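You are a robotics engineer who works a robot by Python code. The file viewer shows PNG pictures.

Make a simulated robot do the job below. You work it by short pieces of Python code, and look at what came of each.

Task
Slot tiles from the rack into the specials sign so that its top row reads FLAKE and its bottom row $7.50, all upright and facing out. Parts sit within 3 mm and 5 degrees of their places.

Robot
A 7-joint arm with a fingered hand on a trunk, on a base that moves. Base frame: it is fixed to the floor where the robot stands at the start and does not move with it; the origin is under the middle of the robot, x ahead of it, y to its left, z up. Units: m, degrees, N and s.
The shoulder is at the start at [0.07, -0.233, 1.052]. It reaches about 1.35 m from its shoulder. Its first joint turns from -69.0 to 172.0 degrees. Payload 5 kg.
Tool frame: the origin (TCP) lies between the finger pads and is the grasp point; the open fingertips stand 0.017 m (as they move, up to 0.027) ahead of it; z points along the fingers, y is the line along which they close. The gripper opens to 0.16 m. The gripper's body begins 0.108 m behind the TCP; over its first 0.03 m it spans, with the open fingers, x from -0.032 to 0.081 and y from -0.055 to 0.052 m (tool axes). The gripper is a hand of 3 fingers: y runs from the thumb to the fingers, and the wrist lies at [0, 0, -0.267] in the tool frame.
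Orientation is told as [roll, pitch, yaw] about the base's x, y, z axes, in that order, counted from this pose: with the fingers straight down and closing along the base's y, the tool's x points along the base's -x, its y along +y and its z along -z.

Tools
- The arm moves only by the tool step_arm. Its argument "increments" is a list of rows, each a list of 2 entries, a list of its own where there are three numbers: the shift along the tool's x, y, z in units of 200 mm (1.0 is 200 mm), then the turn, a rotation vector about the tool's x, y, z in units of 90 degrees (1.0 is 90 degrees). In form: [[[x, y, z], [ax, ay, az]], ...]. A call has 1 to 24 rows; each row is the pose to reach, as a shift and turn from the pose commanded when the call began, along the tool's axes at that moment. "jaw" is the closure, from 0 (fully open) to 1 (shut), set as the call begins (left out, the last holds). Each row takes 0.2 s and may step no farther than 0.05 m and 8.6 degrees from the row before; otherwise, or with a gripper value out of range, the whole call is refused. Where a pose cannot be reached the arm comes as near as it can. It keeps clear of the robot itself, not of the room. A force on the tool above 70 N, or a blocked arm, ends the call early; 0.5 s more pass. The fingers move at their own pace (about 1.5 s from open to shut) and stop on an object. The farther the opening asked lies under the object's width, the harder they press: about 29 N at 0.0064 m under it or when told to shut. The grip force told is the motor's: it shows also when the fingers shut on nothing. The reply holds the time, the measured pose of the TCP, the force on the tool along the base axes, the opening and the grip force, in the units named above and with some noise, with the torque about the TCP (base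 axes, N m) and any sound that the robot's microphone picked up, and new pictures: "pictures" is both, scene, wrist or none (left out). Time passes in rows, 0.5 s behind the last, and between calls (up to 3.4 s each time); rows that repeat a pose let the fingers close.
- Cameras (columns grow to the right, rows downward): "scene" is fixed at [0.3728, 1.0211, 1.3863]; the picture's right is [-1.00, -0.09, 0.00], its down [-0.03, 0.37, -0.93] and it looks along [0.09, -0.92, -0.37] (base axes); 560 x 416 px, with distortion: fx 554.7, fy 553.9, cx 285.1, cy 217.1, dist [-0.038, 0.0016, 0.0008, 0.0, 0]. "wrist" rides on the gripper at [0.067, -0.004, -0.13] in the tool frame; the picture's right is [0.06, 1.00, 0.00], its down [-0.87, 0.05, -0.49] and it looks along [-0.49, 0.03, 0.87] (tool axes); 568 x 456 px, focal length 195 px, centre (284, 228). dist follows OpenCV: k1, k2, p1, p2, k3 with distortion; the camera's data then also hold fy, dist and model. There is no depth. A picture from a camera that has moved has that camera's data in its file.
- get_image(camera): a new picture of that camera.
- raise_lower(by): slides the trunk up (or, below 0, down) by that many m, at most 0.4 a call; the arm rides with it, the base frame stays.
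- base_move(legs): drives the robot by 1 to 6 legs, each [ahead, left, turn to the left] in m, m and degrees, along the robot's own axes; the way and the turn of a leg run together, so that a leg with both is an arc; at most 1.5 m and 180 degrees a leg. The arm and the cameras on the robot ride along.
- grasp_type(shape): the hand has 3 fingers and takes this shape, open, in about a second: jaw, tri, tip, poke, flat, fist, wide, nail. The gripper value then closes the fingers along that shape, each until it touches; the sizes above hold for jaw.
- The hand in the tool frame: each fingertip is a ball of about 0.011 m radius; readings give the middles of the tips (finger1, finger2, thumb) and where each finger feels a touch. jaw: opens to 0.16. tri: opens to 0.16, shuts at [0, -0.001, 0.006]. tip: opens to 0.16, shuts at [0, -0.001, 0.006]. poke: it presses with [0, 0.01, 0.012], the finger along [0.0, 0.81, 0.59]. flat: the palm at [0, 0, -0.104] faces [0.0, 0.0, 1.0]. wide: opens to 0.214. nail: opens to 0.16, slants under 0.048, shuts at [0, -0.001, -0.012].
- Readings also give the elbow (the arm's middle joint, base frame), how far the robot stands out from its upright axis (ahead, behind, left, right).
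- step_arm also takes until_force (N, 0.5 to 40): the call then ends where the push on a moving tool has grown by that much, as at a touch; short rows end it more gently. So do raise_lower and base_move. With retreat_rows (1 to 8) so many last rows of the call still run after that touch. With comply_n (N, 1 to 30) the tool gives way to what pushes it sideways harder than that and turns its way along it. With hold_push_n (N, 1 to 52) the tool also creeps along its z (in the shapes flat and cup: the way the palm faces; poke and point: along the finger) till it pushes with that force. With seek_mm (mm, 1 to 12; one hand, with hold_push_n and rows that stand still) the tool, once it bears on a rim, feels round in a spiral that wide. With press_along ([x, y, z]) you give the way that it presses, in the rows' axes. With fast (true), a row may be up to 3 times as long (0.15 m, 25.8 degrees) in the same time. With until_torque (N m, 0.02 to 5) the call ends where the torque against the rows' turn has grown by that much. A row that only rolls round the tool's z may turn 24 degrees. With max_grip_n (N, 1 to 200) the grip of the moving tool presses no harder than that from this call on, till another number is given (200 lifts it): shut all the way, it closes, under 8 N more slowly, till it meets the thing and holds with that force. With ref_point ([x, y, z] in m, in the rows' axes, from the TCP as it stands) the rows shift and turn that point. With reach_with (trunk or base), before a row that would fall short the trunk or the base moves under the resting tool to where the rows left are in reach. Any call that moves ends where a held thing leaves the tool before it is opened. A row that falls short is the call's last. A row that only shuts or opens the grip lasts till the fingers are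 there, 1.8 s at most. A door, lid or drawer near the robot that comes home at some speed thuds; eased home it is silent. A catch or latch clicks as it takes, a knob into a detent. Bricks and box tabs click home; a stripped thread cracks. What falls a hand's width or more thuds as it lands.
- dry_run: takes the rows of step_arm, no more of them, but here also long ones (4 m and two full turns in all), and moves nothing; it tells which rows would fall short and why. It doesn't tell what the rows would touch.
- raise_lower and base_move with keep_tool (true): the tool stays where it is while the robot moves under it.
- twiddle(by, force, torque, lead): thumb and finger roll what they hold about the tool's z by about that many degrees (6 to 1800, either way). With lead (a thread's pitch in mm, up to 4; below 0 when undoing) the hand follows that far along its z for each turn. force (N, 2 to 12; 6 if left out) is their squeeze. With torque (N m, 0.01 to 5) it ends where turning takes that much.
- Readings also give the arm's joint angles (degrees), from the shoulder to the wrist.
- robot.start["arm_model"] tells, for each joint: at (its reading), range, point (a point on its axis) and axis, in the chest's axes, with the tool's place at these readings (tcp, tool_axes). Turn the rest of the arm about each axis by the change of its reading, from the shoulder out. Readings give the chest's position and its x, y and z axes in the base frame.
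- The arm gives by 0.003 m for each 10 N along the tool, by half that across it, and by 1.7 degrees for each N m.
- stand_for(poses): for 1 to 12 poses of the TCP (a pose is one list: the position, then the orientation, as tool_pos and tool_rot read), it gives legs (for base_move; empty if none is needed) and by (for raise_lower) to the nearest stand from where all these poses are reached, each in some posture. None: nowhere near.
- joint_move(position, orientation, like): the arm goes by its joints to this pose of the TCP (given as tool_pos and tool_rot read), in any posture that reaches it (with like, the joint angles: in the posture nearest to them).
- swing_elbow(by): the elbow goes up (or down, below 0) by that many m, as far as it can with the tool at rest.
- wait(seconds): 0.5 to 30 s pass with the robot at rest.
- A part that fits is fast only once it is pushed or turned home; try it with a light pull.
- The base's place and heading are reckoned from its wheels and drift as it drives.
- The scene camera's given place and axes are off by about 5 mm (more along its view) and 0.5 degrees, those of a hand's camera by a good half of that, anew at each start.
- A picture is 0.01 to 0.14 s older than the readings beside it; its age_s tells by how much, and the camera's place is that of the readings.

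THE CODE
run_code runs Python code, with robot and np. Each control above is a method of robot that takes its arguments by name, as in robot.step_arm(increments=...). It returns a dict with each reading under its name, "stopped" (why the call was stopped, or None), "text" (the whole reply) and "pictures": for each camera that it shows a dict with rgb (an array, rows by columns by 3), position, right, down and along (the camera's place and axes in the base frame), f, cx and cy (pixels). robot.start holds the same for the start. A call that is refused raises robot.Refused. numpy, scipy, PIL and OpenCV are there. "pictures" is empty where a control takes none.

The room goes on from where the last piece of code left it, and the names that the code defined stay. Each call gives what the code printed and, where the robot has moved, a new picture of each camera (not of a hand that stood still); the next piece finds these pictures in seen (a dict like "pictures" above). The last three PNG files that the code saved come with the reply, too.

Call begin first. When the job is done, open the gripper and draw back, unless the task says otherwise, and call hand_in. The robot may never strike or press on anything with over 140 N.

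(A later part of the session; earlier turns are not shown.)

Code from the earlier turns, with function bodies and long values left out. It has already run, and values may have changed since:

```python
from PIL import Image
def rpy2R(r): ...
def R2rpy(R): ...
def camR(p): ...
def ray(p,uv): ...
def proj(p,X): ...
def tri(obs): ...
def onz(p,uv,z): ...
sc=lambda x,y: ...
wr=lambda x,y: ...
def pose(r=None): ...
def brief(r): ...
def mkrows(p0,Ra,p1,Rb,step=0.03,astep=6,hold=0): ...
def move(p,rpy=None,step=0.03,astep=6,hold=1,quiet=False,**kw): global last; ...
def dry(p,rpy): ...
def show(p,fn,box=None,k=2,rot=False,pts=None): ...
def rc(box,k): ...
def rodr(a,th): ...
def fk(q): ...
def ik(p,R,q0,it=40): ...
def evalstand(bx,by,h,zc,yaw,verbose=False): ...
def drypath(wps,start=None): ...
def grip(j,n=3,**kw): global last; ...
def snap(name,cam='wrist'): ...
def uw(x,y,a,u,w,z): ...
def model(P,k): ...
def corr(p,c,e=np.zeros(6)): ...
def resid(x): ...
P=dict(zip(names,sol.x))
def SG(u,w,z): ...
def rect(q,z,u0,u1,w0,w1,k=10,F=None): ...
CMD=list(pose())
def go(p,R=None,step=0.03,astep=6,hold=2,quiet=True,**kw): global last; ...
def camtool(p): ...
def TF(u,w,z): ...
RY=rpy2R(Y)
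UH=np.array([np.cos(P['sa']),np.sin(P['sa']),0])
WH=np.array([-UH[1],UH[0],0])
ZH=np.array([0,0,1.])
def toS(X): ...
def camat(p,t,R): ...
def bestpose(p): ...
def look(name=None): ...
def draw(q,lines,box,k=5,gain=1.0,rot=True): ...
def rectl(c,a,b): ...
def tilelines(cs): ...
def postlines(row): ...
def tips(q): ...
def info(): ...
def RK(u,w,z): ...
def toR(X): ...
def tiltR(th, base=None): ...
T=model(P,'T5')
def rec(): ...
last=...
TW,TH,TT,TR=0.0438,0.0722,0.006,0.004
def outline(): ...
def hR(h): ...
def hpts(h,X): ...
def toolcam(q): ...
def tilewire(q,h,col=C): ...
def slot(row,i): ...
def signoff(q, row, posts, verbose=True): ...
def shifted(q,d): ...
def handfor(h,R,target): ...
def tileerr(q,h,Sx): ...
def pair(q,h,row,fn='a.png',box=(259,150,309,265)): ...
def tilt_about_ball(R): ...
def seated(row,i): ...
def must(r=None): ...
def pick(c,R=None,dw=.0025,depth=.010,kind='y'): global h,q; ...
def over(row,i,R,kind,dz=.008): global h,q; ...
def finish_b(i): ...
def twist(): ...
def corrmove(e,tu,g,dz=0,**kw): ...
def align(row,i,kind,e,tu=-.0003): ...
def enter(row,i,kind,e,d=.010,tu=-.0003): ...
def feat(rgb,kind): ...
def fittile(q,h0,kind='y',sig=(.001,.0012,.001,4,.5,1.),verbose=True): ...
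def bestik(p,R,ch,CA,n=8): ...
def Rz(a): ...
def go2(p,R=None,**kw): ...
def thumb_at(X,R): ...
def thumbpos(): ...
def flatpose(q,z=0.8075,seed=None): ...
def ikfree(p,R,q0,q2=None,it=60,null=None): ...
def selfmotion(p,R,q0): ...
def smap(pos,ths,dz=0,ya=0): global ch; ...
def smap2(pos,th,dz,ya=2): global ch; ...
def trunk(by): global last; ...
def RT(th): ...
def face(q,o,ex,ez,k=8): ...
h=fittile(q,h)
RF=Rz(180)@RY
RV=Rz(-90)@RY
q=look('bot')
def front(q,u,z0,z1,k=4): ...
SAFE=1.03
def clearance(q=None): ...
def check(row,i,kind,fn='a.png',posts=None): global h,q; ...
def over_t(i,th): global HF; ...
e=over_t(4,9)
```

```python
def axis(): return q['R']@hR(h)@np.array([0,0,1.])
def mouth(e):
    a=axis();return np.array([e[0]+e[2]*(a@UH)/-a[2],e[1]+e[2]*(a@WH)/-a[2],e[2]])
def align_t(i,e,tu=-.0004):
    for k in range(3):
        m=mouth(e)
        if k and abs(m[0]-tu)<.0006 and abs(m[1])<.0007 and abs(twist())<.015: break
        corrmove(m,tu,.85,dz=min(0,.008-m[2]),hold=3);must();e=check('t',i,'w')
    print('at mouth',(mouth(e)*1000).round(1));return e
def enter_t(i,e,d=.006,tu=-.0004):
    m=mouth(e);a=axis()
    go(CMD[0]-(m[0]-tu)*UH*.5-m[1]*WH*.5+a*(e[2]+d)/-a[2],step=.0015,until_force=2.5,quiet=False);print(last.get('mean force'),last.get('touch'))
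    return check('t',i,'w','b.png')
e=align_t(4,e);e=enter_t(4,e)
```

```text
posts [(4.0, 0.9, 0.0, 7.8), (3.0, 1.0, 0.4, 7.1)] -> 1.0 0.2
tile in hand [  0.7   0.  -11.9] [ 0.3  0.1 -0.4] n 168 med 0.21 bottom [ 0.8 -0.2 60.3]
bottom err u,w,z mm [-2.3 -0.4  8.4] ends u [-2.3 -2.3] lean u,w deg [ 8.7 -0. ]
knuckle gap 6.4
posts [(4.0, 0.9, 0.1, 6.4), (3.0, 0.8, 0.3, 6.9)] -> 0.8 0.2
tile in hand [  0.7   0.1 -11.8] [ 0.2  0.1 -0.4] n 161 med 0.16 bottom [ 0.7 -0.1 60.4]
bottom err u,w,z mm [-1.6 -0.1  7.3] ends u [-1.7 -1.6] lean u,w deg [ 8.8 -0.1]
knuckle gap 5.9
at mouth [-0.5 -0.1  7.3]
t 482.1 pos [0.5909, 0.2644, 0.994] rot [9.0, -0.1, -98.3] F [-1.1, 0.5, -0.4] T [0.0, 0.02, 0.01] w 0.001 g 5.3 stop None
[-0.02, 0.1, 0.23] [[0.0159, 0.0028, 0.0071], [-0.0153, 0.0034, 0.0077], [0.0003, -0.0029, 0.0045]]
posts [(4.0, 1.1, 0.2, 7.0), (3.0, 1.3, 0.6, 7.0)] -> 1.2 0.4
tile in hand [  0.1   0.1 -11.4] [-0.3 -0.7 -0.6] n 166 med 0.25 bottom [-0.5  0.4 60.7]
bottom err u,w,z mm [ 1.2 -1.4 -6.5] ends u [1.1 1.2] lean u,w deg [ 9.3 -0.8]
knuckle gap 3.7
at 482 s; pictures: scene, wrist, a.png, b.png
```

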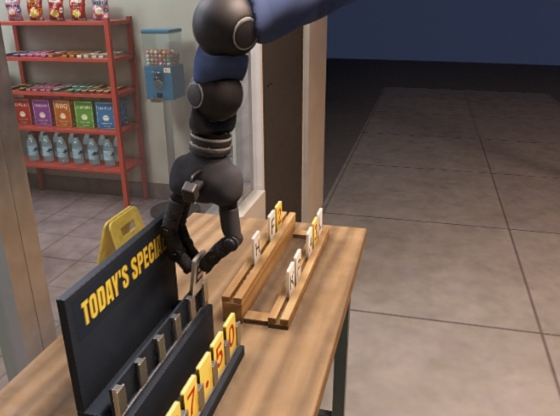

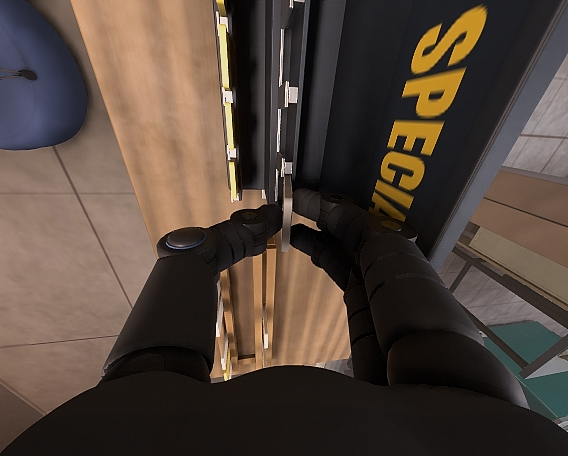

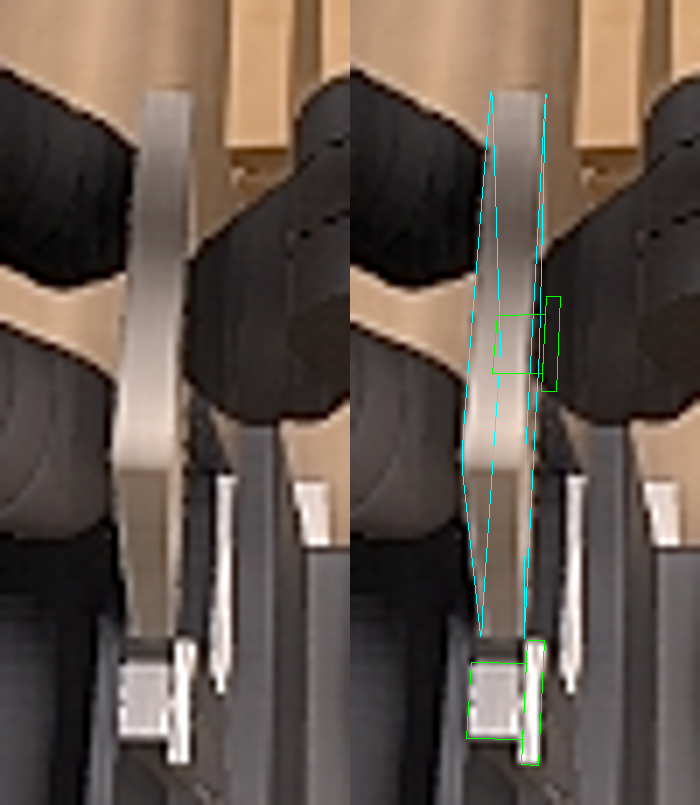

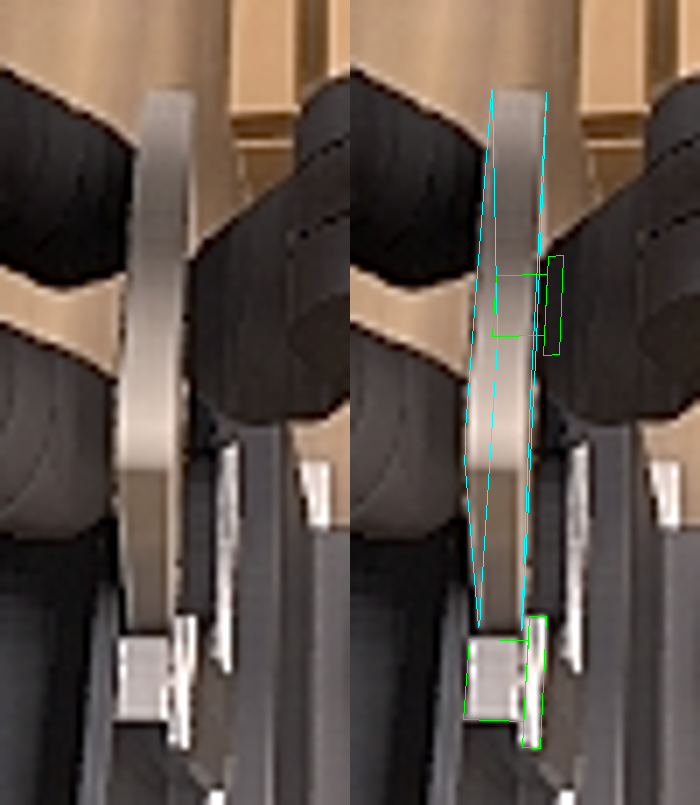

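```python
def deepen(i,stages=((.012,-.0066,10.5),(.018,-.0047,12.5),(.024,-.0033,14.5))):
    dv=q['t']-CMD[0];w=toS(q['t']+q['R']@[0,0,.0055])[1];L=TH+HF[2]-.0055;R0_=CMD[1];th0=np.degrees(np.arcsin(R0_[:,2]@UH))
    for d,u,th in stages:
        R=tiltR(th-th0,R0_);go(SG(u,w,P['zt']+L-d)-R@[0,0,.0055]-dv,R,step=.0012,astep=.6,hold=2,until_force=4)
        print(d,last.get('mean force'),last['torque'],last['width'])
        if last['stopped']: break
    return check('t',i,'w','b.png')
e=deepen(4);info()
show(snap('tmp','scene'),'c.png',box=(130,200,250,340),k=4)
```

```text
0.012 [0.05, 0.0, -0.13] [-0.01, 0.01, 0.01] 0.0007
0.018 [1.07, -0.07, 0.89] [0.01, 0.02, -0.04] 0.0004
0.024 [1.32, -0.46, 1.19] [-0.01, 0.01, -0.02] 0.0
posts [(4.0, 0.8, -0.1, 5.9), (3.0, 1.0, 0.2, 6.8)] -> 0.9 0.1
tile in hand [  0.3   2.1 -11.8] [ 4.6 -0.  -0.5] n 106 med 0.23 bottom [ 0.3 -2.4 60.2]
bottom err u,w,z mm [  8.   -0.8 -20.9] ends u [7.9 8.1] lean u,w deg [ 9.7 -0.1]
knuckle gap 4.8
{'wrist_force': [0.8, -0.3, 0.7], 'mean force': [1.32, -0.46, 1.19], 'torque': [-0.01, 0.01, -0.02], 'width': 0.0, 'grasp_force': 5.1, 'fingertips': [[0.015, 0.0121, 0.0065], [-0.0153, 0.0113, 0.007], [0.0005, -0.012, 0.0056]], 'touch': [[0.0145, 0.0039, 0.0059], [-0.0153, 0.0037, 0.0065], [0.0, -0.0032, 0.0069]]}
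at 487 s; pictures: scene, wrist, b.png, c.png
```

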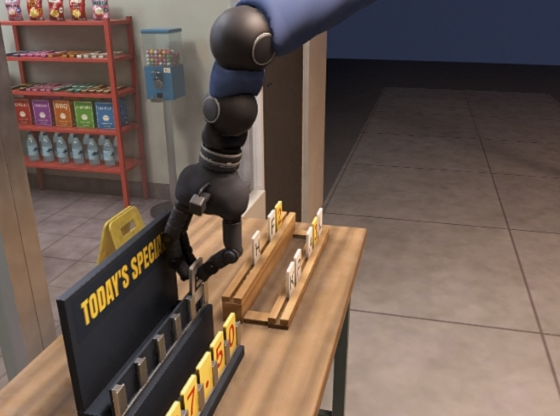

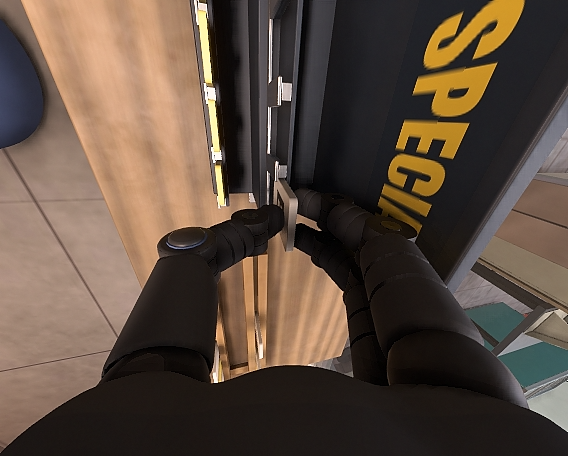

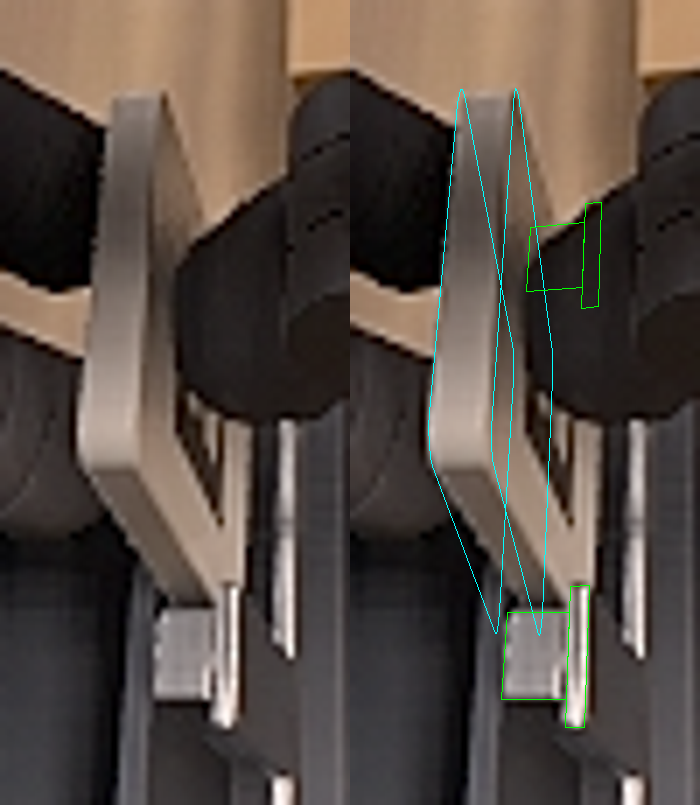

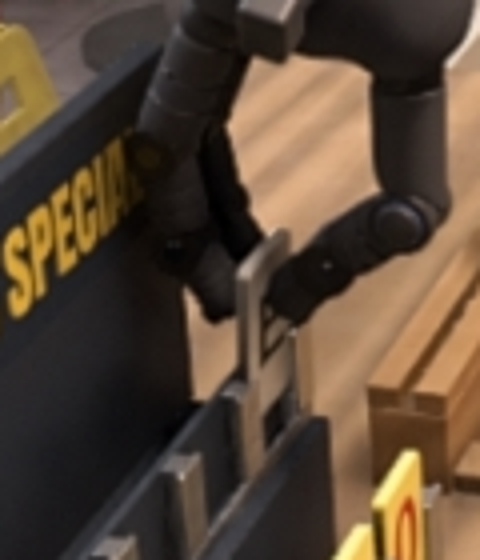

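```python
def release_t():
    grip(0.935,n=4);print(last['width'],last.get('mean force'),last.get('touch'),[l for l in last['text'].split('\n') if 'sound' in l])
    go(CMD[0]+ZH*.022-UH*.001,step=.003,until_force=5,hold=0);must()
    go(CMD[0]+ZH*.03-UH*.03,step=.01,hold=1);must()
    c=toS(CMD[0]);go(SG(-.06,c[1],SAFE),RF,step=.02,astep=4,hold=1);must()
    show(snap('tmp','scene'),'c.png',box=(100,250,220,400),k=4)
release_t()
pick('K',RF,dw=.002,depth=.011,kind='w');print(last['joint angles'])
e=over_t(3,9)
```

```text
0.0099 [0.7, 0.03, 0.66] None []
{'wrist_force': [-0.2, -0.2, 0.5], 'mean force': [0.24, -0.14, 0.33], 'torque': [0.02, -0.02, -0.02], 'width': 0.0013, 'grasp_force': 4.6, 'fingertips': [[0.0151, 0.0113, 0.0063], [-0.0152, 0.0125, 0.0073], [-0.0003, -0.0121, 0.0052]], 'touch': [[0.0154, 0.0026, 0.0082], [-0.0154, 0.0024, 0.007], [0.0003, -0.0039, 0.0036]]}
w 0.0005 4.9
tile in hand [ -0.3  -0.2 -11.9] [-0.5  0.  -2.5] n 166 med 0.17 bottom [-0.3  0.3 60.3]
[31.2, 126.6, -66.7, 105.2, -54.0, 22.0, 133.9]
[15.4, 104.4, -26.7, 104.7, -71.9, 2.3, 152.2]
posts [(3.0, 0.4, 0.6, 7.6), (2.0, 0.6, 0.7, 7.3)] -> 0.5 0.6
tile in hand [ -0.3   0.  -11.6] [-0.9 -0.2 -2.9] n 156 med 0.25 bottom [-0.5  0.9 60.6]
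bottom err u,w,z mm [-1.4 -1.1  9.6] ends u [-2.3 -0.4] lean u,w deg [10.  -0.4]
knuckle gap 6.9
at 515 s; pictures: scene, wrist, c.png, a.png
```

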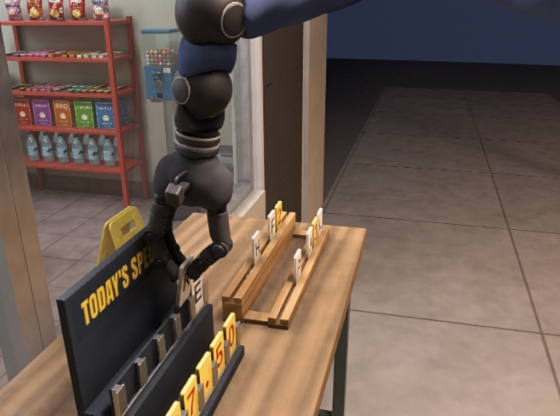

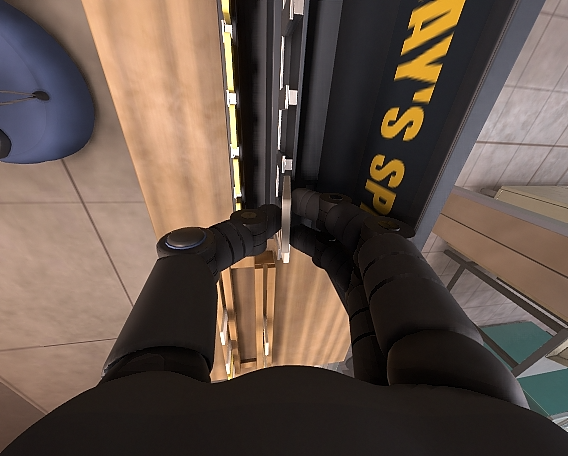

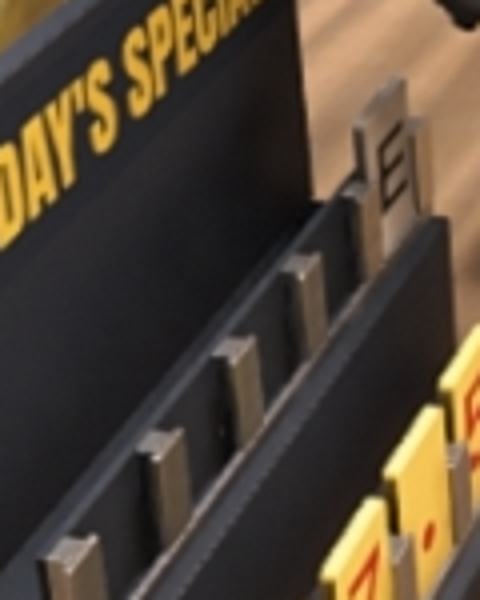

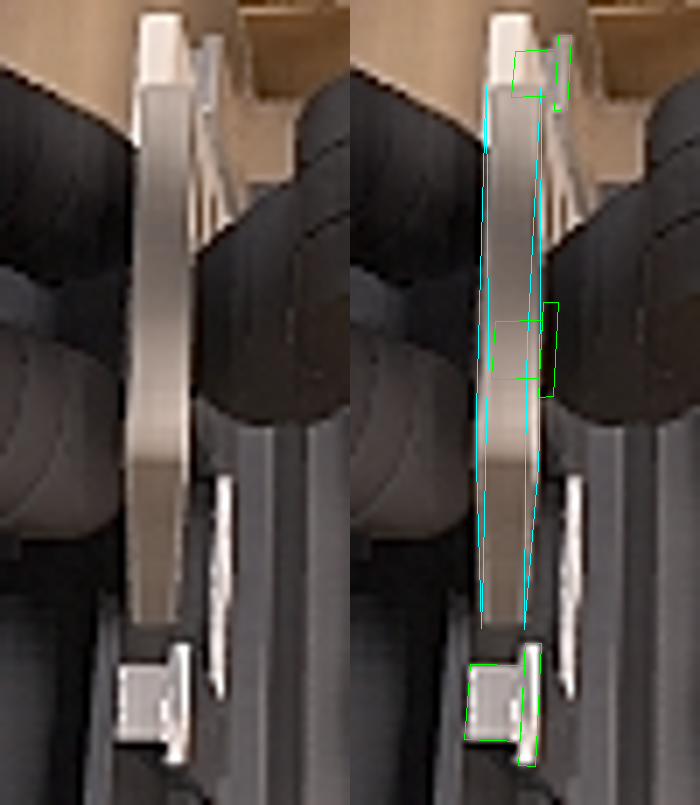

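```python
e=align_t(3,e);e=enter_t(3,e)
```

```text
posts [(3.0, 1.0, 0.6, 7.6), (2.0, 1.0, 0.7, 6.6)] -> 1.0 0.6
tile in hand [ -0.7  -0.  -11.9] [-0.8 -0.1 -2.8] n 160 med 0.2 bottom [-0.8  0.8 60.3]
bottom err u,w,z mm [-3.3 -0.7  8.6] ends u [-3.4 -3.2] lean u,w deg [ 9.8 -0.6]
knuckle gap 8.5
posts [(3.0, 1.5, 0.7, 6.5), (2.0, 1.2, 0.9, 7.9)] -> 1.3 0.8
tile in hand [ -0.6  -0.  -11.9] [-0.9 -0.1 -2.9] n 147 med 0.19 bottom [-0.7  0.9 60.3]
bottom err u,w,z mm [-1.8  0.3  8.7] ends u [-1.9 -1.6] lean u,w deg [ 9.9 -0.6]
knuckle gap 7.2
at mouth [-0.2  0.2  8.7]
t 519.2 pos [0.5978, 0.3215, 0.9931] rot [9.1, -0.2, -100.4] F [0.4, 0.0, -0.4] T [0.02, 0.03, -0.02] w 0.0012 g 4.9 stop None
[-0.14, -0.17, -0.15] [[0.015, 0.0019, 0.0069], [-0.0155, 0.0027, 0.006], [0.0003, -0.003, 0.0055]]
posts [(3.0, 1.3, 0.1, 6.1), (2.0, 1.1, 0.4, 6.6)] -> 1.2 0.3
tile in hand [ -1.6   0.1 -11.8] [-1.1 -0.7 -3. ] n 140 med 0.25 bottom [-2.3  1.1 60.4]
bottom err u,w,z mm [ 1.3 -1.6 -6.8] ends u [1.2 1.5] lean u,w deg [10.  -1.3]
knuckle gap 4.1
at 519 s; pictures: scene, wrist, a.png, b.png
```

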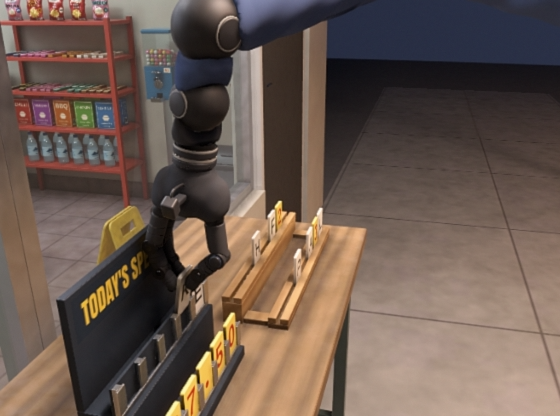

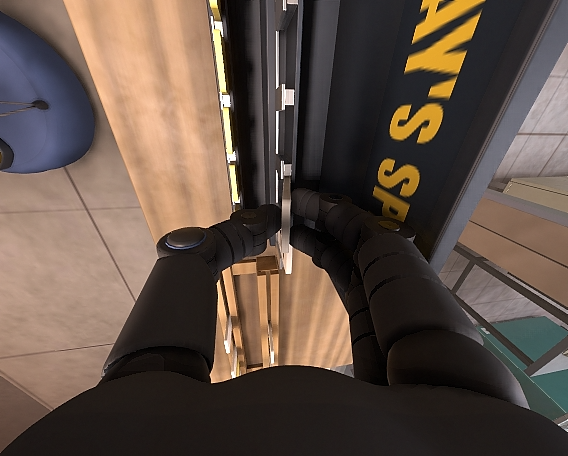

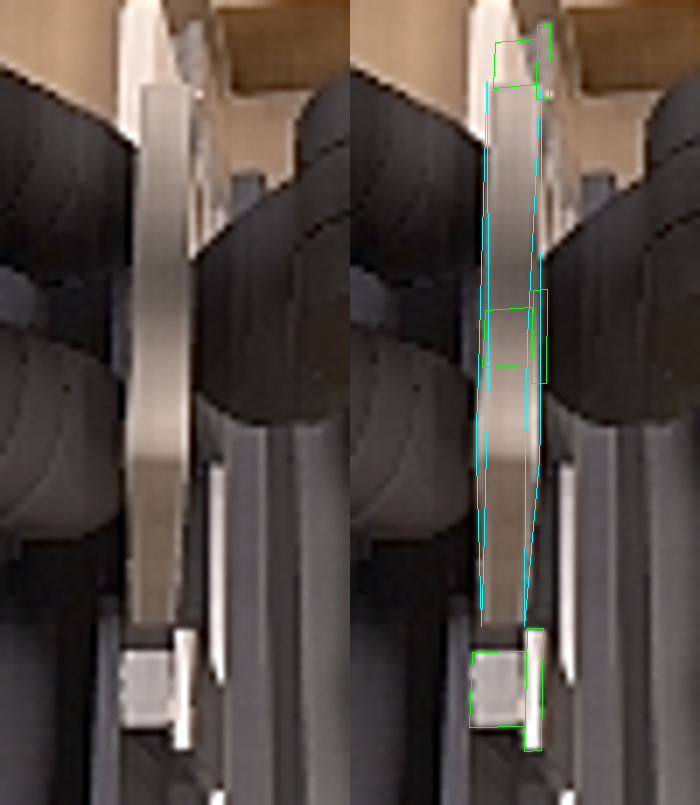

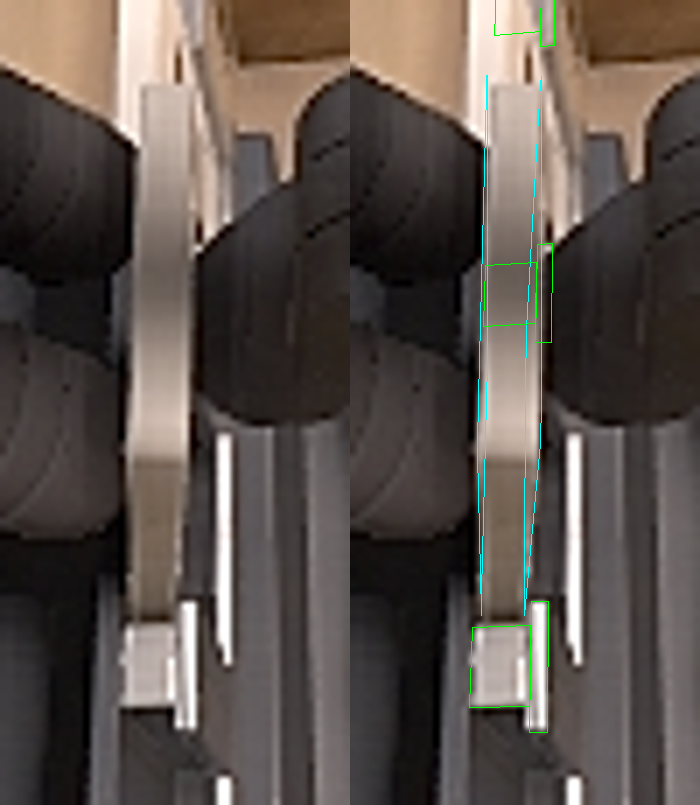

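```python
ST=((.012,-.0066,10.5),(.018,-.0045,13),(.023,-.0031,15))
def deepen(i,stages=ST):
    dv=q['t']-CMD[0];w=toS(q['t']+q['R']@[0,0,.0055])[1];L=TH+HF[2]-.0055;R0_=CMD[1];th0=np.degrees(np.arcsin(R0_[:,2]@UH))
    for d,u,th in stages:
        R=tiltR(th-th0,R0_);go(SG(u,w,P['zt']+L-d)-R@[0,0,.0055]-dv,R,step=.0012,astep=.6,hold=2,until_force=4)
        print(d,last.get('mean force'),last['torque'],last['width']);must()
deepen(3);release_t()
pick('A',RF,dw=.002,depth=.011,kind='w');print(last['joint angles'])
e=over_t(2,9);e=align_t(2,e)
```

```text
0.012 [-0.04, -0.02, 0.08] [0.0, 0.03, 0.01] 0.0006
0.018 [1.84, -0.25, 3.11] [0.01, 0.04, 0.01] 0.0002
0.023 [1.08, -0.78, 2.35] [0.02, 0.02, 0.02] 0.0023
0.0109 [0.32, 0.03, 0.52] None []
{'wrist_force': [0.4, -0.4, 0.8], 'mean force': [0.13, -0.08, 0.12], 'torque': [-0.04, 0.01, 0.02], 'width': 0.0004, 'grasp_force': 4.7, 'fingertips': [[0.0149, 0.0128, 0.0078], [-0.015, 0.0102, 0.0074], [0.0, -0.0126, 0.0045]], 'touch': [[0.0146, 0.0033, 0.0065], [-0.015, 0.0032, 0.0079], [0.0002, -0.0034, 0.0041]]}
w 0.0007 5.0
tile in hand [ -0.9   0.1 -11.7] [ 0.6 -0.2  0.8] n 159 med 0.25 bottom [-1.1 -0.4 60.5]
[31.6, 128.9, -81.8, 91.3, -45.6, 31.1, 119.0]
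[-3.9, 105.1, -8.0, 104.7, -70.9, 2.9, 156.9]
posts [(2.0, 1.2, -0.4, 6.6), (1.0, 1.3, -0.4, 7.3)] -> 1.3 -0.4
tile in hand [ -0.5  -0.1 -11.8] [ 0.1 -0.   0.5] n 148 med 0.24 bottom [-0.5 -0.2 60.4]
bottom err u,w,z mm [-2.4  0.2 10.2] ends u [-2.2 -2.7] lean u,w deg [ 9. -0.]
knuckle gap 6.8
posts [(2.0, 1.2, -0.1, 6.8), (1.0, 1.5, 0.2, 7.0)] -> 1.3 0.1
tile in hand [ -0.5  -0.1 -11.7] [ 0.1 -0.1  0.3] n 148 med 0.29 bottom [-0.5 -0.1 60.5]
bottom err u,w,z mm [-2.1  0.1  8.3] ends u [-2.1 -2. ] lean u,w deg [ 9. -0.]
knuckle gap 6.6
at mouth [-0.7  0.1  8.3]
at 558 s; pictures: scene, wrist, c.png, a.png
```

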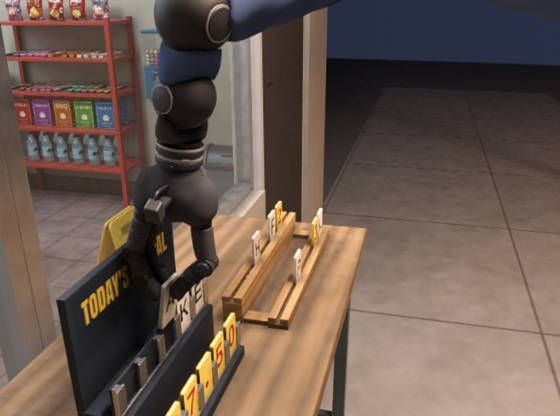

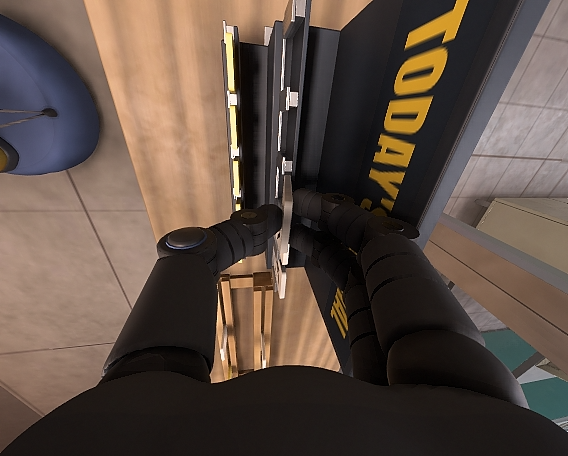

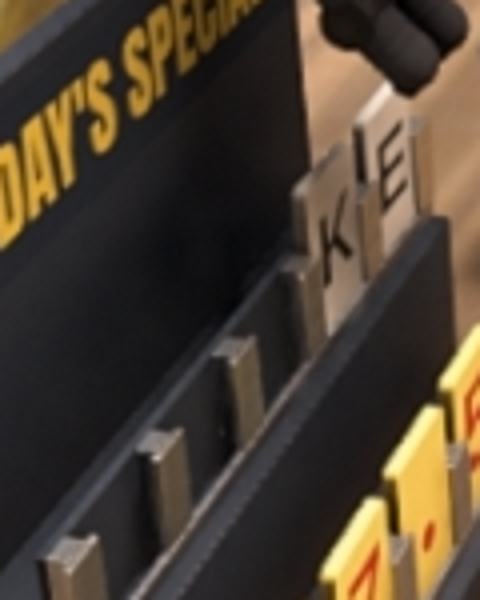

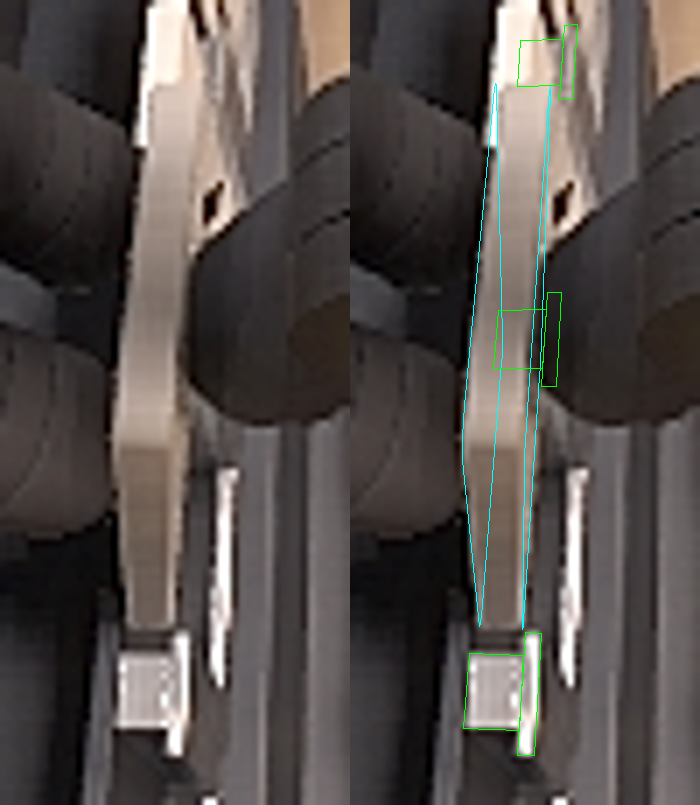

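```python
e=enter_t(2,e)
```

```text
t 561.0 pos [0.6055, 0.3771, 0.9949] rot [9.0, 0.1, -97.5] F [0.9, 0.5, -0.2] T [0.02, 0.0, 0.0] w 0.0007 g 5.5 stop None
[0.15, 0.2, 0.41] [[0.0146, 0.0025, 0.0061], [-0.015, 0.0022, 0.0073], [-0.0001, -0.0026, 0.0043]]
posts [(2.0, 0.8, 0.5, 6.5), (1.0, 0.9, 0.8, 7.2)] -> 0.9 0.6
tile in hand [ -1.3  -0.2 -11.6] [ 0.1 -0.4  0.8] n 145 med 0.22 bottom [-1.8 -0.2 60.6]
bottom err u,w,z mm [ 0.8 -1.2 -5.6] ends u [1.  0.6] lean u,w deg [ 9.  -0.3]
knuckle gap 3.5
at 561 s; pictures: scene, wrist, b.png
```

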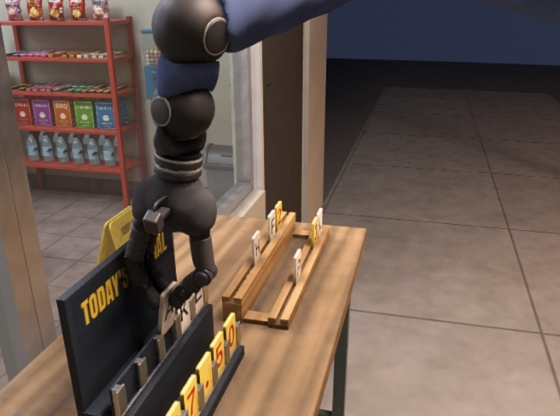

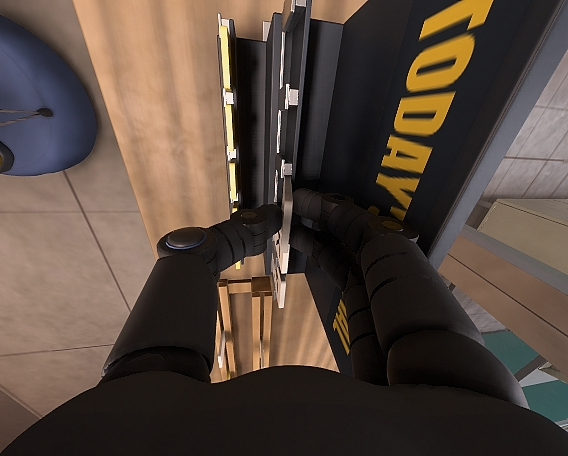

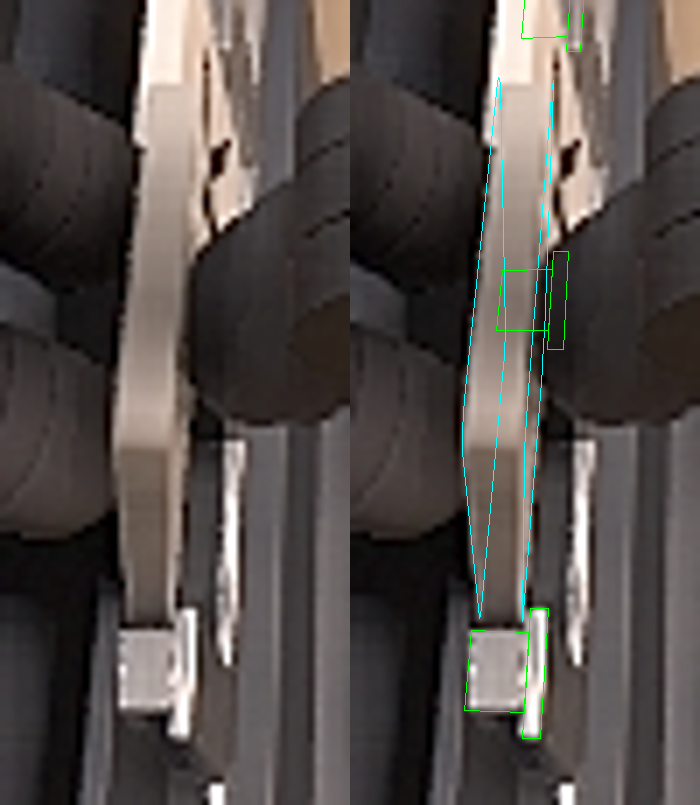

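```python
ST=((.012,-.0062,11),(.018,-.0039,13.5),(.023,-.0027,15.5))
deepen(2,ST);release_t()
T=model(P,'TL');YF=list(R2rpy(RF))
drypath([([*T[:2],SAFE],YF),(T-ZH*.012,YF),([*T[:2],SAFE],YF)])
pick('L',RF,dw=.0015,depth=.011,kind='w');print(last['joint angles'])
e=over_t(1,9);e=align_t(1,e)
```

```text
t 563.0 pos [0.6061, 0.3764, 0.991] rot [10.9, -0.3, -97.5] F [-0.6, 2.1, 1.4] T [0.01, 0.04, 0.0] w 0.0008 g 5.2 stop stopped in row 8: the force on the tool changed by as much as was asked; the commanded pose now lies on the row's line, as far along as the tool got
0.012 [1.5, 0.15, 2.65] [0.01, 0.04, 0.0] 0.0008
Traceback (most recent call last):
  File "code74", line 3, in <module>
    deepen(2,ST);release_t()
    ~~~~~~^^^^^^
  File "code72", line 7, in deepen
    print(d,last.get('mean force'),last['torque'],last['width']);must()
                                                                 ~~~~^^
  File "code35", line 4, in must
    if last['stopped']: raise RuntimeError(last['stopped'])
                        ^^^^^^^^^^^^^^^^^^^^^^^^^^^^^^^^^^^
RuntimeError: stopped in row 8: the force on the tool changed by as much as was asked; the commanded pose now lies on the row's line, as far along as the tool got
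at 563 s; pictures: scene, wrist
```

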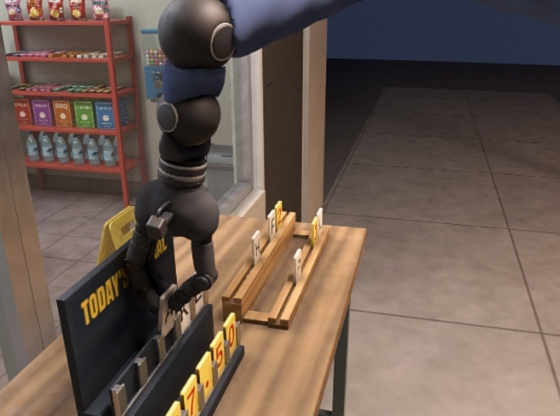

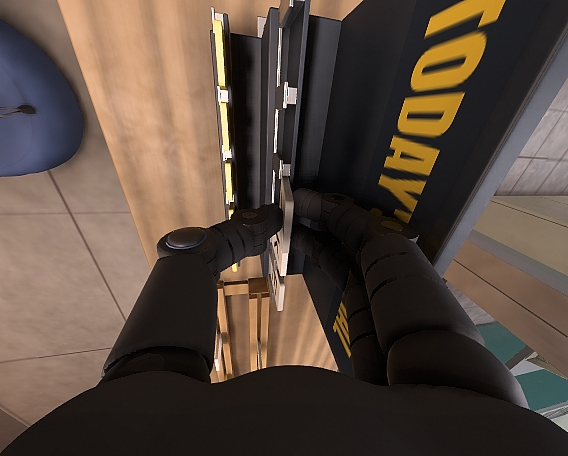

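```python
last=robot.wait(seconds=0.5);info();h[3]=2;e=check('t',2,'w')
show(snap('tmp','scene'),'b.png',box=(115,240,225,370),k=5)
```

```text
{'wrist_force': [0.8, 1.4, 1.5], 'mean force': [0.22, 0.92, 1.57], 'torque': [0.04, 0.02, -0.01], 'width': 0.0008, 'grasp_force': 4.9, 'fingertips': [[0.015, 0.0122, 0.0057], [-0.015, 0.0102, 0.0074], [0.0, -0.0126, 0.0045]], 'touch': [[0.015, 0.0029, 0.0059], [-0.0146, 0.0023, 0.0055], [-0.0007, -0.0028, 0.0048]]}
posts [(2.0, 0.5, -0.2, 6.3), (1.0, 0.9, 0.4, 7.2)] -> 0.7 0.1
tile in hand [ -2.1  -0.3 -11.7] [ 2.8 -0.5  1.2] n 138 med 0.2 bottom [-2.5 -3.  60.4]
bottom err u,w,z mm [ 0.6 -2.4 -9.6] ends u [1.  0.3] lean u,w deg [ 8.1 -0.7]
knuckle gap 4.6
at 564 s; pictures: scene, wrist, a.png, b.png
```

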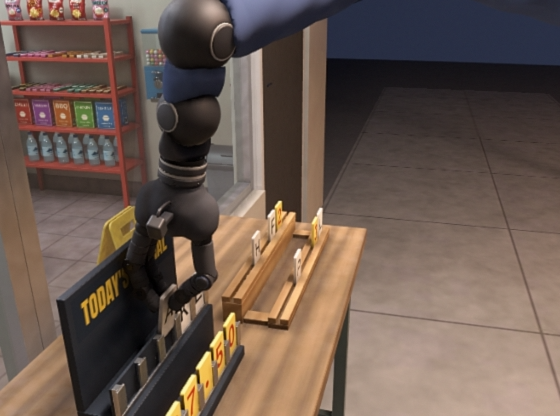

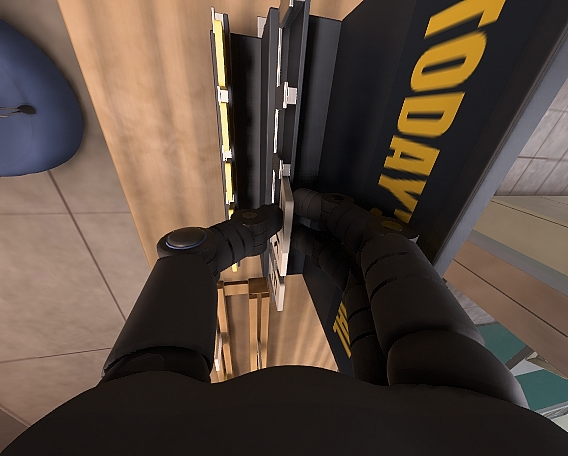

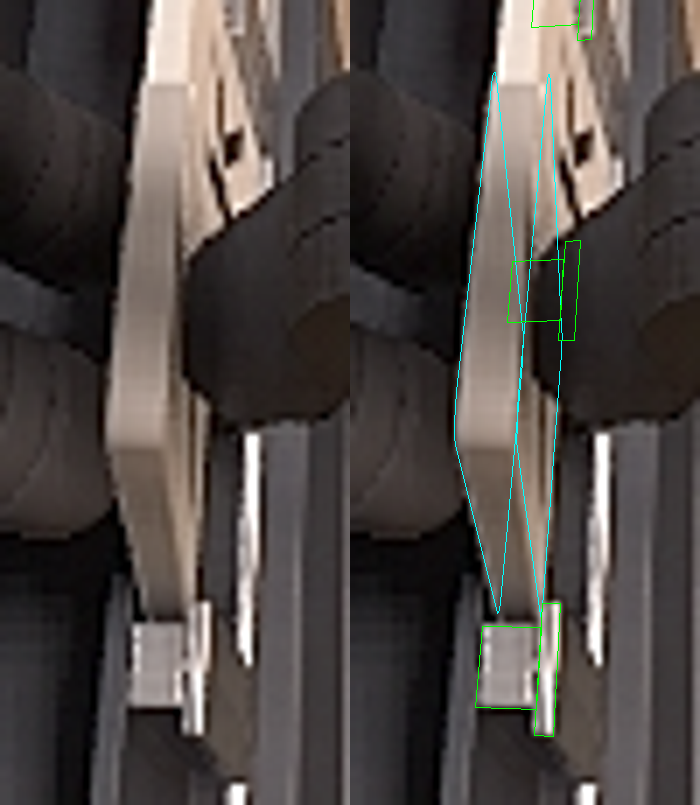

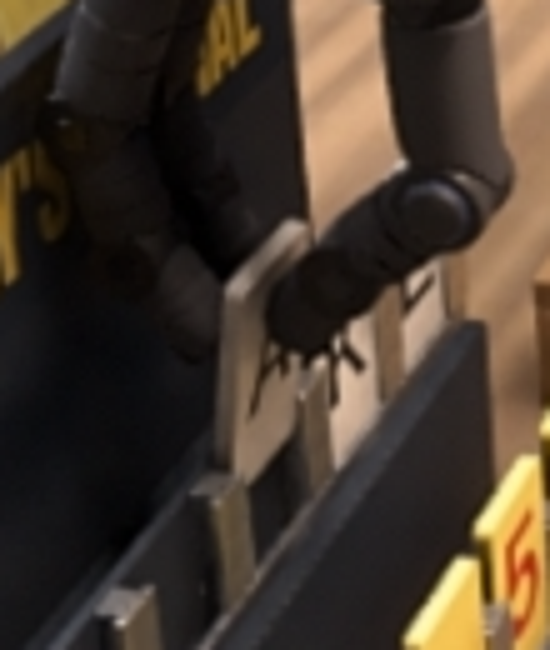

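```python
go(CMD[0]+ZH*.002+WH*.0013,step=.001,hold=3);info()
e=check('t',2,'w')
go(CMD[0]-ZH*.005+UH*.0006,step=.001,hold=3,until_force=3,quiet=False);info()
e=check('t',2,'w','b.png')
```

```text
{'wrist_force': [0.5, 0.4, -1.1], 'mean force': [-0.2, -0.43, -0.7], 'torque': [-0.01, -0.01, 0.05], 'width': 0.0007, 'grasp_force': 5.1, 'fingertips': [[0.015, 0.0122, 0.0057], [-0.015, 0.0102, 0.0074], [0.0, -0.0126, 0.0045]], 'touch': [[0.0151, 0.0025, 0.0057], [-0.0151, 0.0036, 0.0066], [-0.0002, -0.003, 0.0049]]}
posts [(2.0, 0.5, -0.7, 6.0), (1.0, 0.8, -0.2, 7.0)] -> 0.7 -0.4
tile in hand [ -3.2  -0.3 -11.8] [ 1.9 -0.4  1.4] n 140 med 0.28 bottom [-3.5 -2.1 60.3]
bottom err u,w,z mm [ 0.4 -1.8 -7.2] ends u [0.9 0. ] lean u,w deg [ 9.  -0.6]
knuckle gap 5.7
t 566.4 pos [0.6056, 0.3771, 0.9895] rot [10.9, -0.3, -97.5] F [2.7, 0.1, -0.5] T [-0.02, 0.03, 0.02] w 0.0007 g 4.8 stop stopped in row 5: the force on the tool changed by as much as was asked; the commanded pose now lies on the row's line, as far along as the tool got
{'wrist_force': [2.7, 0.1, -0.5], 'torque': [-0.02, 0.03, 0.02], 'width': 0.0007, 'grasp_force': 4.8, 'fingertips': [[0.015, 0.0122, 0.0057], [-0.015, 0.0102, 0.0074], [0.0, -0.0126, 0.0045]], 'touch': [[0.0145, 0.0033, 0.0065], [-0.0141, 0.003, 0.0052], [-0.0007, -0.0034, 0.0056]]}
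posts [(2.0, -0.6, -0.8, 6.1), (1.0, -0.2, -0.2, 7.4)] -> -0.4 -0.5
tile in hand [ -3.5  -0.2 -11.8] [ 3.  -0.6  1.9] n 134 med 0.33 bottom [-4.  -3.1 60.3]
bottom err u,w,z mm [  0.6  -2.5 -10.3] ends u [1.3 0. ] lean u,w deg [ 7.8 -0.8]
knuckle gap 4.4
at 566 s; pictures: scene, wrist, a.png, b.png
```

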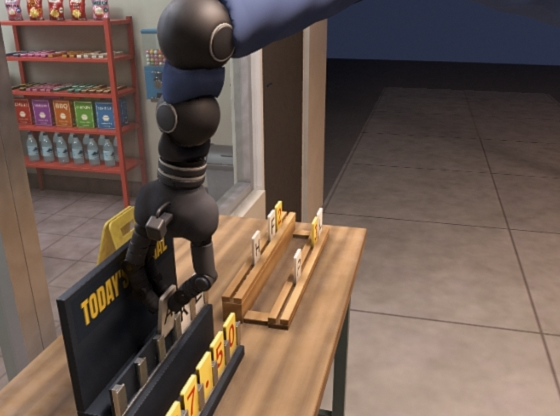

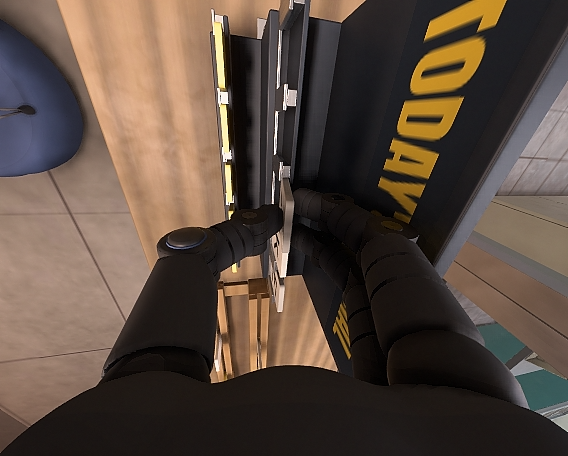

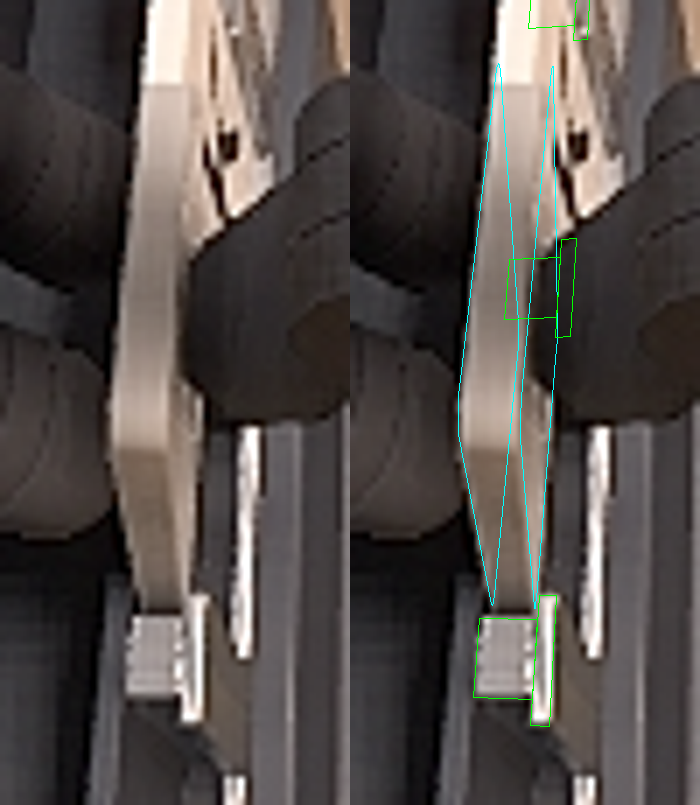

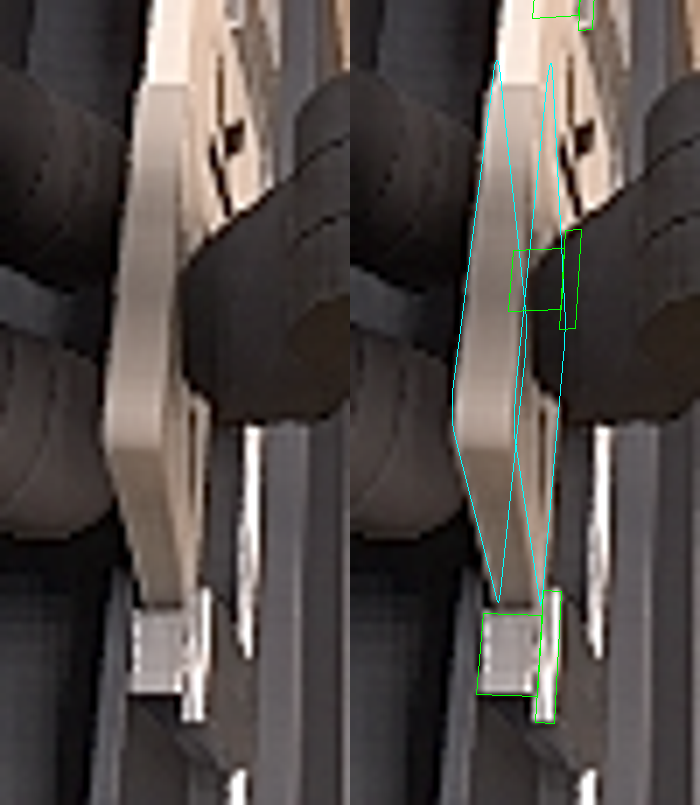

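```python
ST=((.009,-.0035,15),(.016,-.003,15.5),(.023,-.0025,15.5))
def deepen(i,stages=ST):
    dv=q['t']-CMD[0];w=toS(q['t']+q['R']@[0,0,.0055])[1];L=TH+HF[2]-.0055;R0_=CMD[1];th0=np.degrees(np.arcsin(R0_[:,2]@UH))
    for d,u,th in stages:
        R=tiltR(th-th0,R0_);go(SG(u,w,P['zt']+L-d)-R@[0,0,.0055]-dv,R,step=.0012,astep=.6,hold=2,until_force=5)
        print(d,last.get('mean force'),last['torque'],last['width']);must()
deepen(2,ST)
q=look();pair(q,h,'t')
show(snap('tmp','scene'),'b.png',box=(115,250,225,370),k=4)
```

```text
0.009 [-0.55, -0.09, -0.68] [0.02, 0.04, 0.0] 0.0007
0.016 [-0.91, -0.32, -0.32] [0.03, 0.05, 0.04] 0.0008
0.023 [-0.9, -0.29, 0.3] [-0.01, 0.04, 0.05] 0.0008
at 572 s; pictures: scene, wrist, a.png, b.png
```

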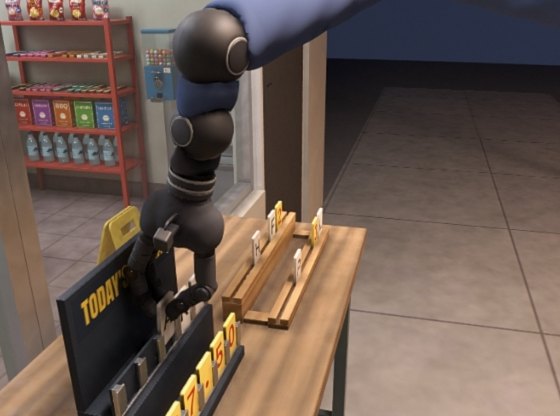

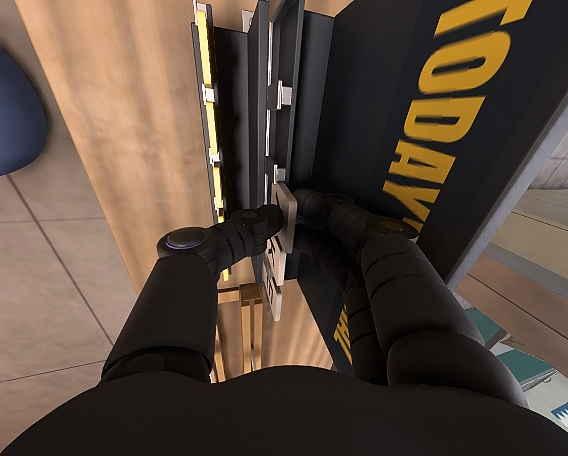

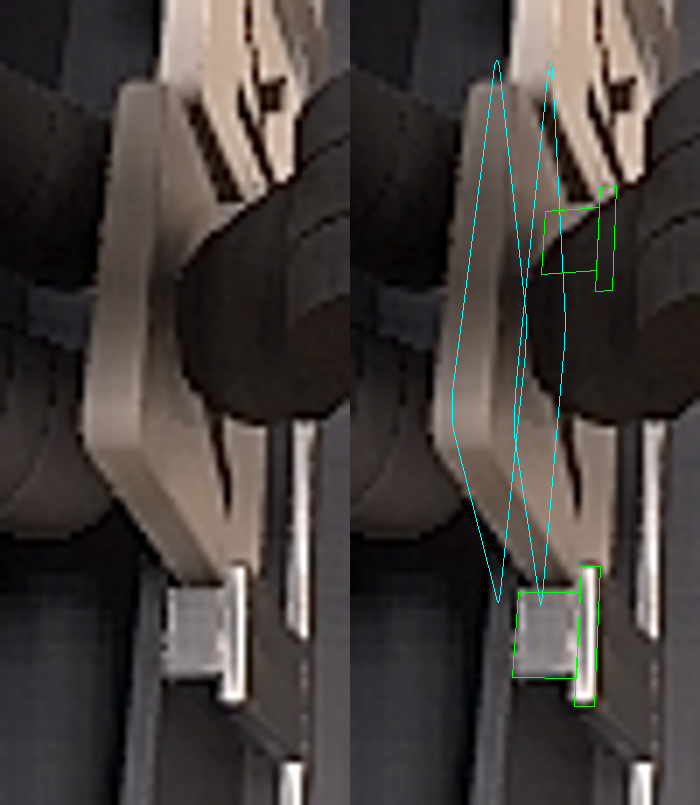

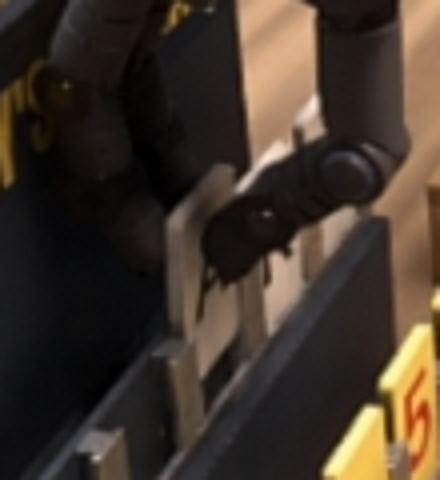

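```python
release_t()
T=model(P,'TL');YF=[float(x) for x in R2rpy(RF)]
drypath([([*T[:2],SAFE],YF),(T-ZH*.012,YF),([*T[:2],SAFE],YF)])
pick('L',RF,dw=.0015,depth=.011,kind='w');print(last['joint angles'])
e=over_t(1,9);e=align_t(1,e)
```

```text
0.0093 [-0.28, 0.11, -0.07] None []
every row is in reach
fingertips at the last pose, as now bent (base frame): [[0.437, -0.235, 1.024], [0.433, -0.265, 1.025], [0.401, -0.246, 1.026]]
{'wrist_force': [0.6, 0.5, 0.2], 'mean force': [0.04, 0.23, 0.15], 'torque': [0.03, 0.01, -0.04], 'width': 0.0003, 'grasp_force': 5.0, 'fingertips': [[0.0154, 0.0119, 0.0075], [-0.0155, 0.0131, 0.0066], [0.0003, -0.0123, 0.0049]], 'touch': [[0.015, 0.0031, 0.0062], [-0.0155, 0.0034, 0.0062], [-0.0004, -0.0024, 0.0062]]}
w 0.0 5.7
tile in hand [ -3.    0.5 -14.3] [ 2.7  0.2 -1.9] n 169 med 0.2 bottom [-2.9 -2.  57.8]
[29.6, 125.6, -91.2, 76.8, -39.0, 40.9, 111.4]
[-21.2, 110.6, 4.6, 103.6, -65.1, 5.7, 162.2]
posts [(1.0, -0.6, -0.4, 6.9), (0.0, -0.3, -0.2, 5.6)] -> -0.4 -0.3
tile in hand [ -3.5   0.3 -14.3] [ 3.9  0.  -1.4] n 157 med 0.15 bottom [-3.5 -3.2 57.8]
bottom err u,w,z mm [-0.7  0.2  9.6] ends u [-1.2 -0.2] lean u,w deg [5.2 0.1]
knuckle gap 1.5
posts [(1.0, 0.3, -0.3, 5.3), (0.0, 0.4, 0.0, 5.8)] -> 0.3 -0.2
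tile in hand [ -3.5   0.3 -14.3] [ 3.9  0.  -1.2] n 153 med 0.16 bottom [-3.5 -3.3 57.8]
bottom err u,w,z mm [-1.5 -0.1  8.6] ends u [-1.5 -1.4] lean u,w deg [ 5.1 -0. ]
knuckle gap 2.2
at mouth [-0.7 -0.1  8.6]
at 608 s; pictures: scene, wrist, c.png, a.png
```

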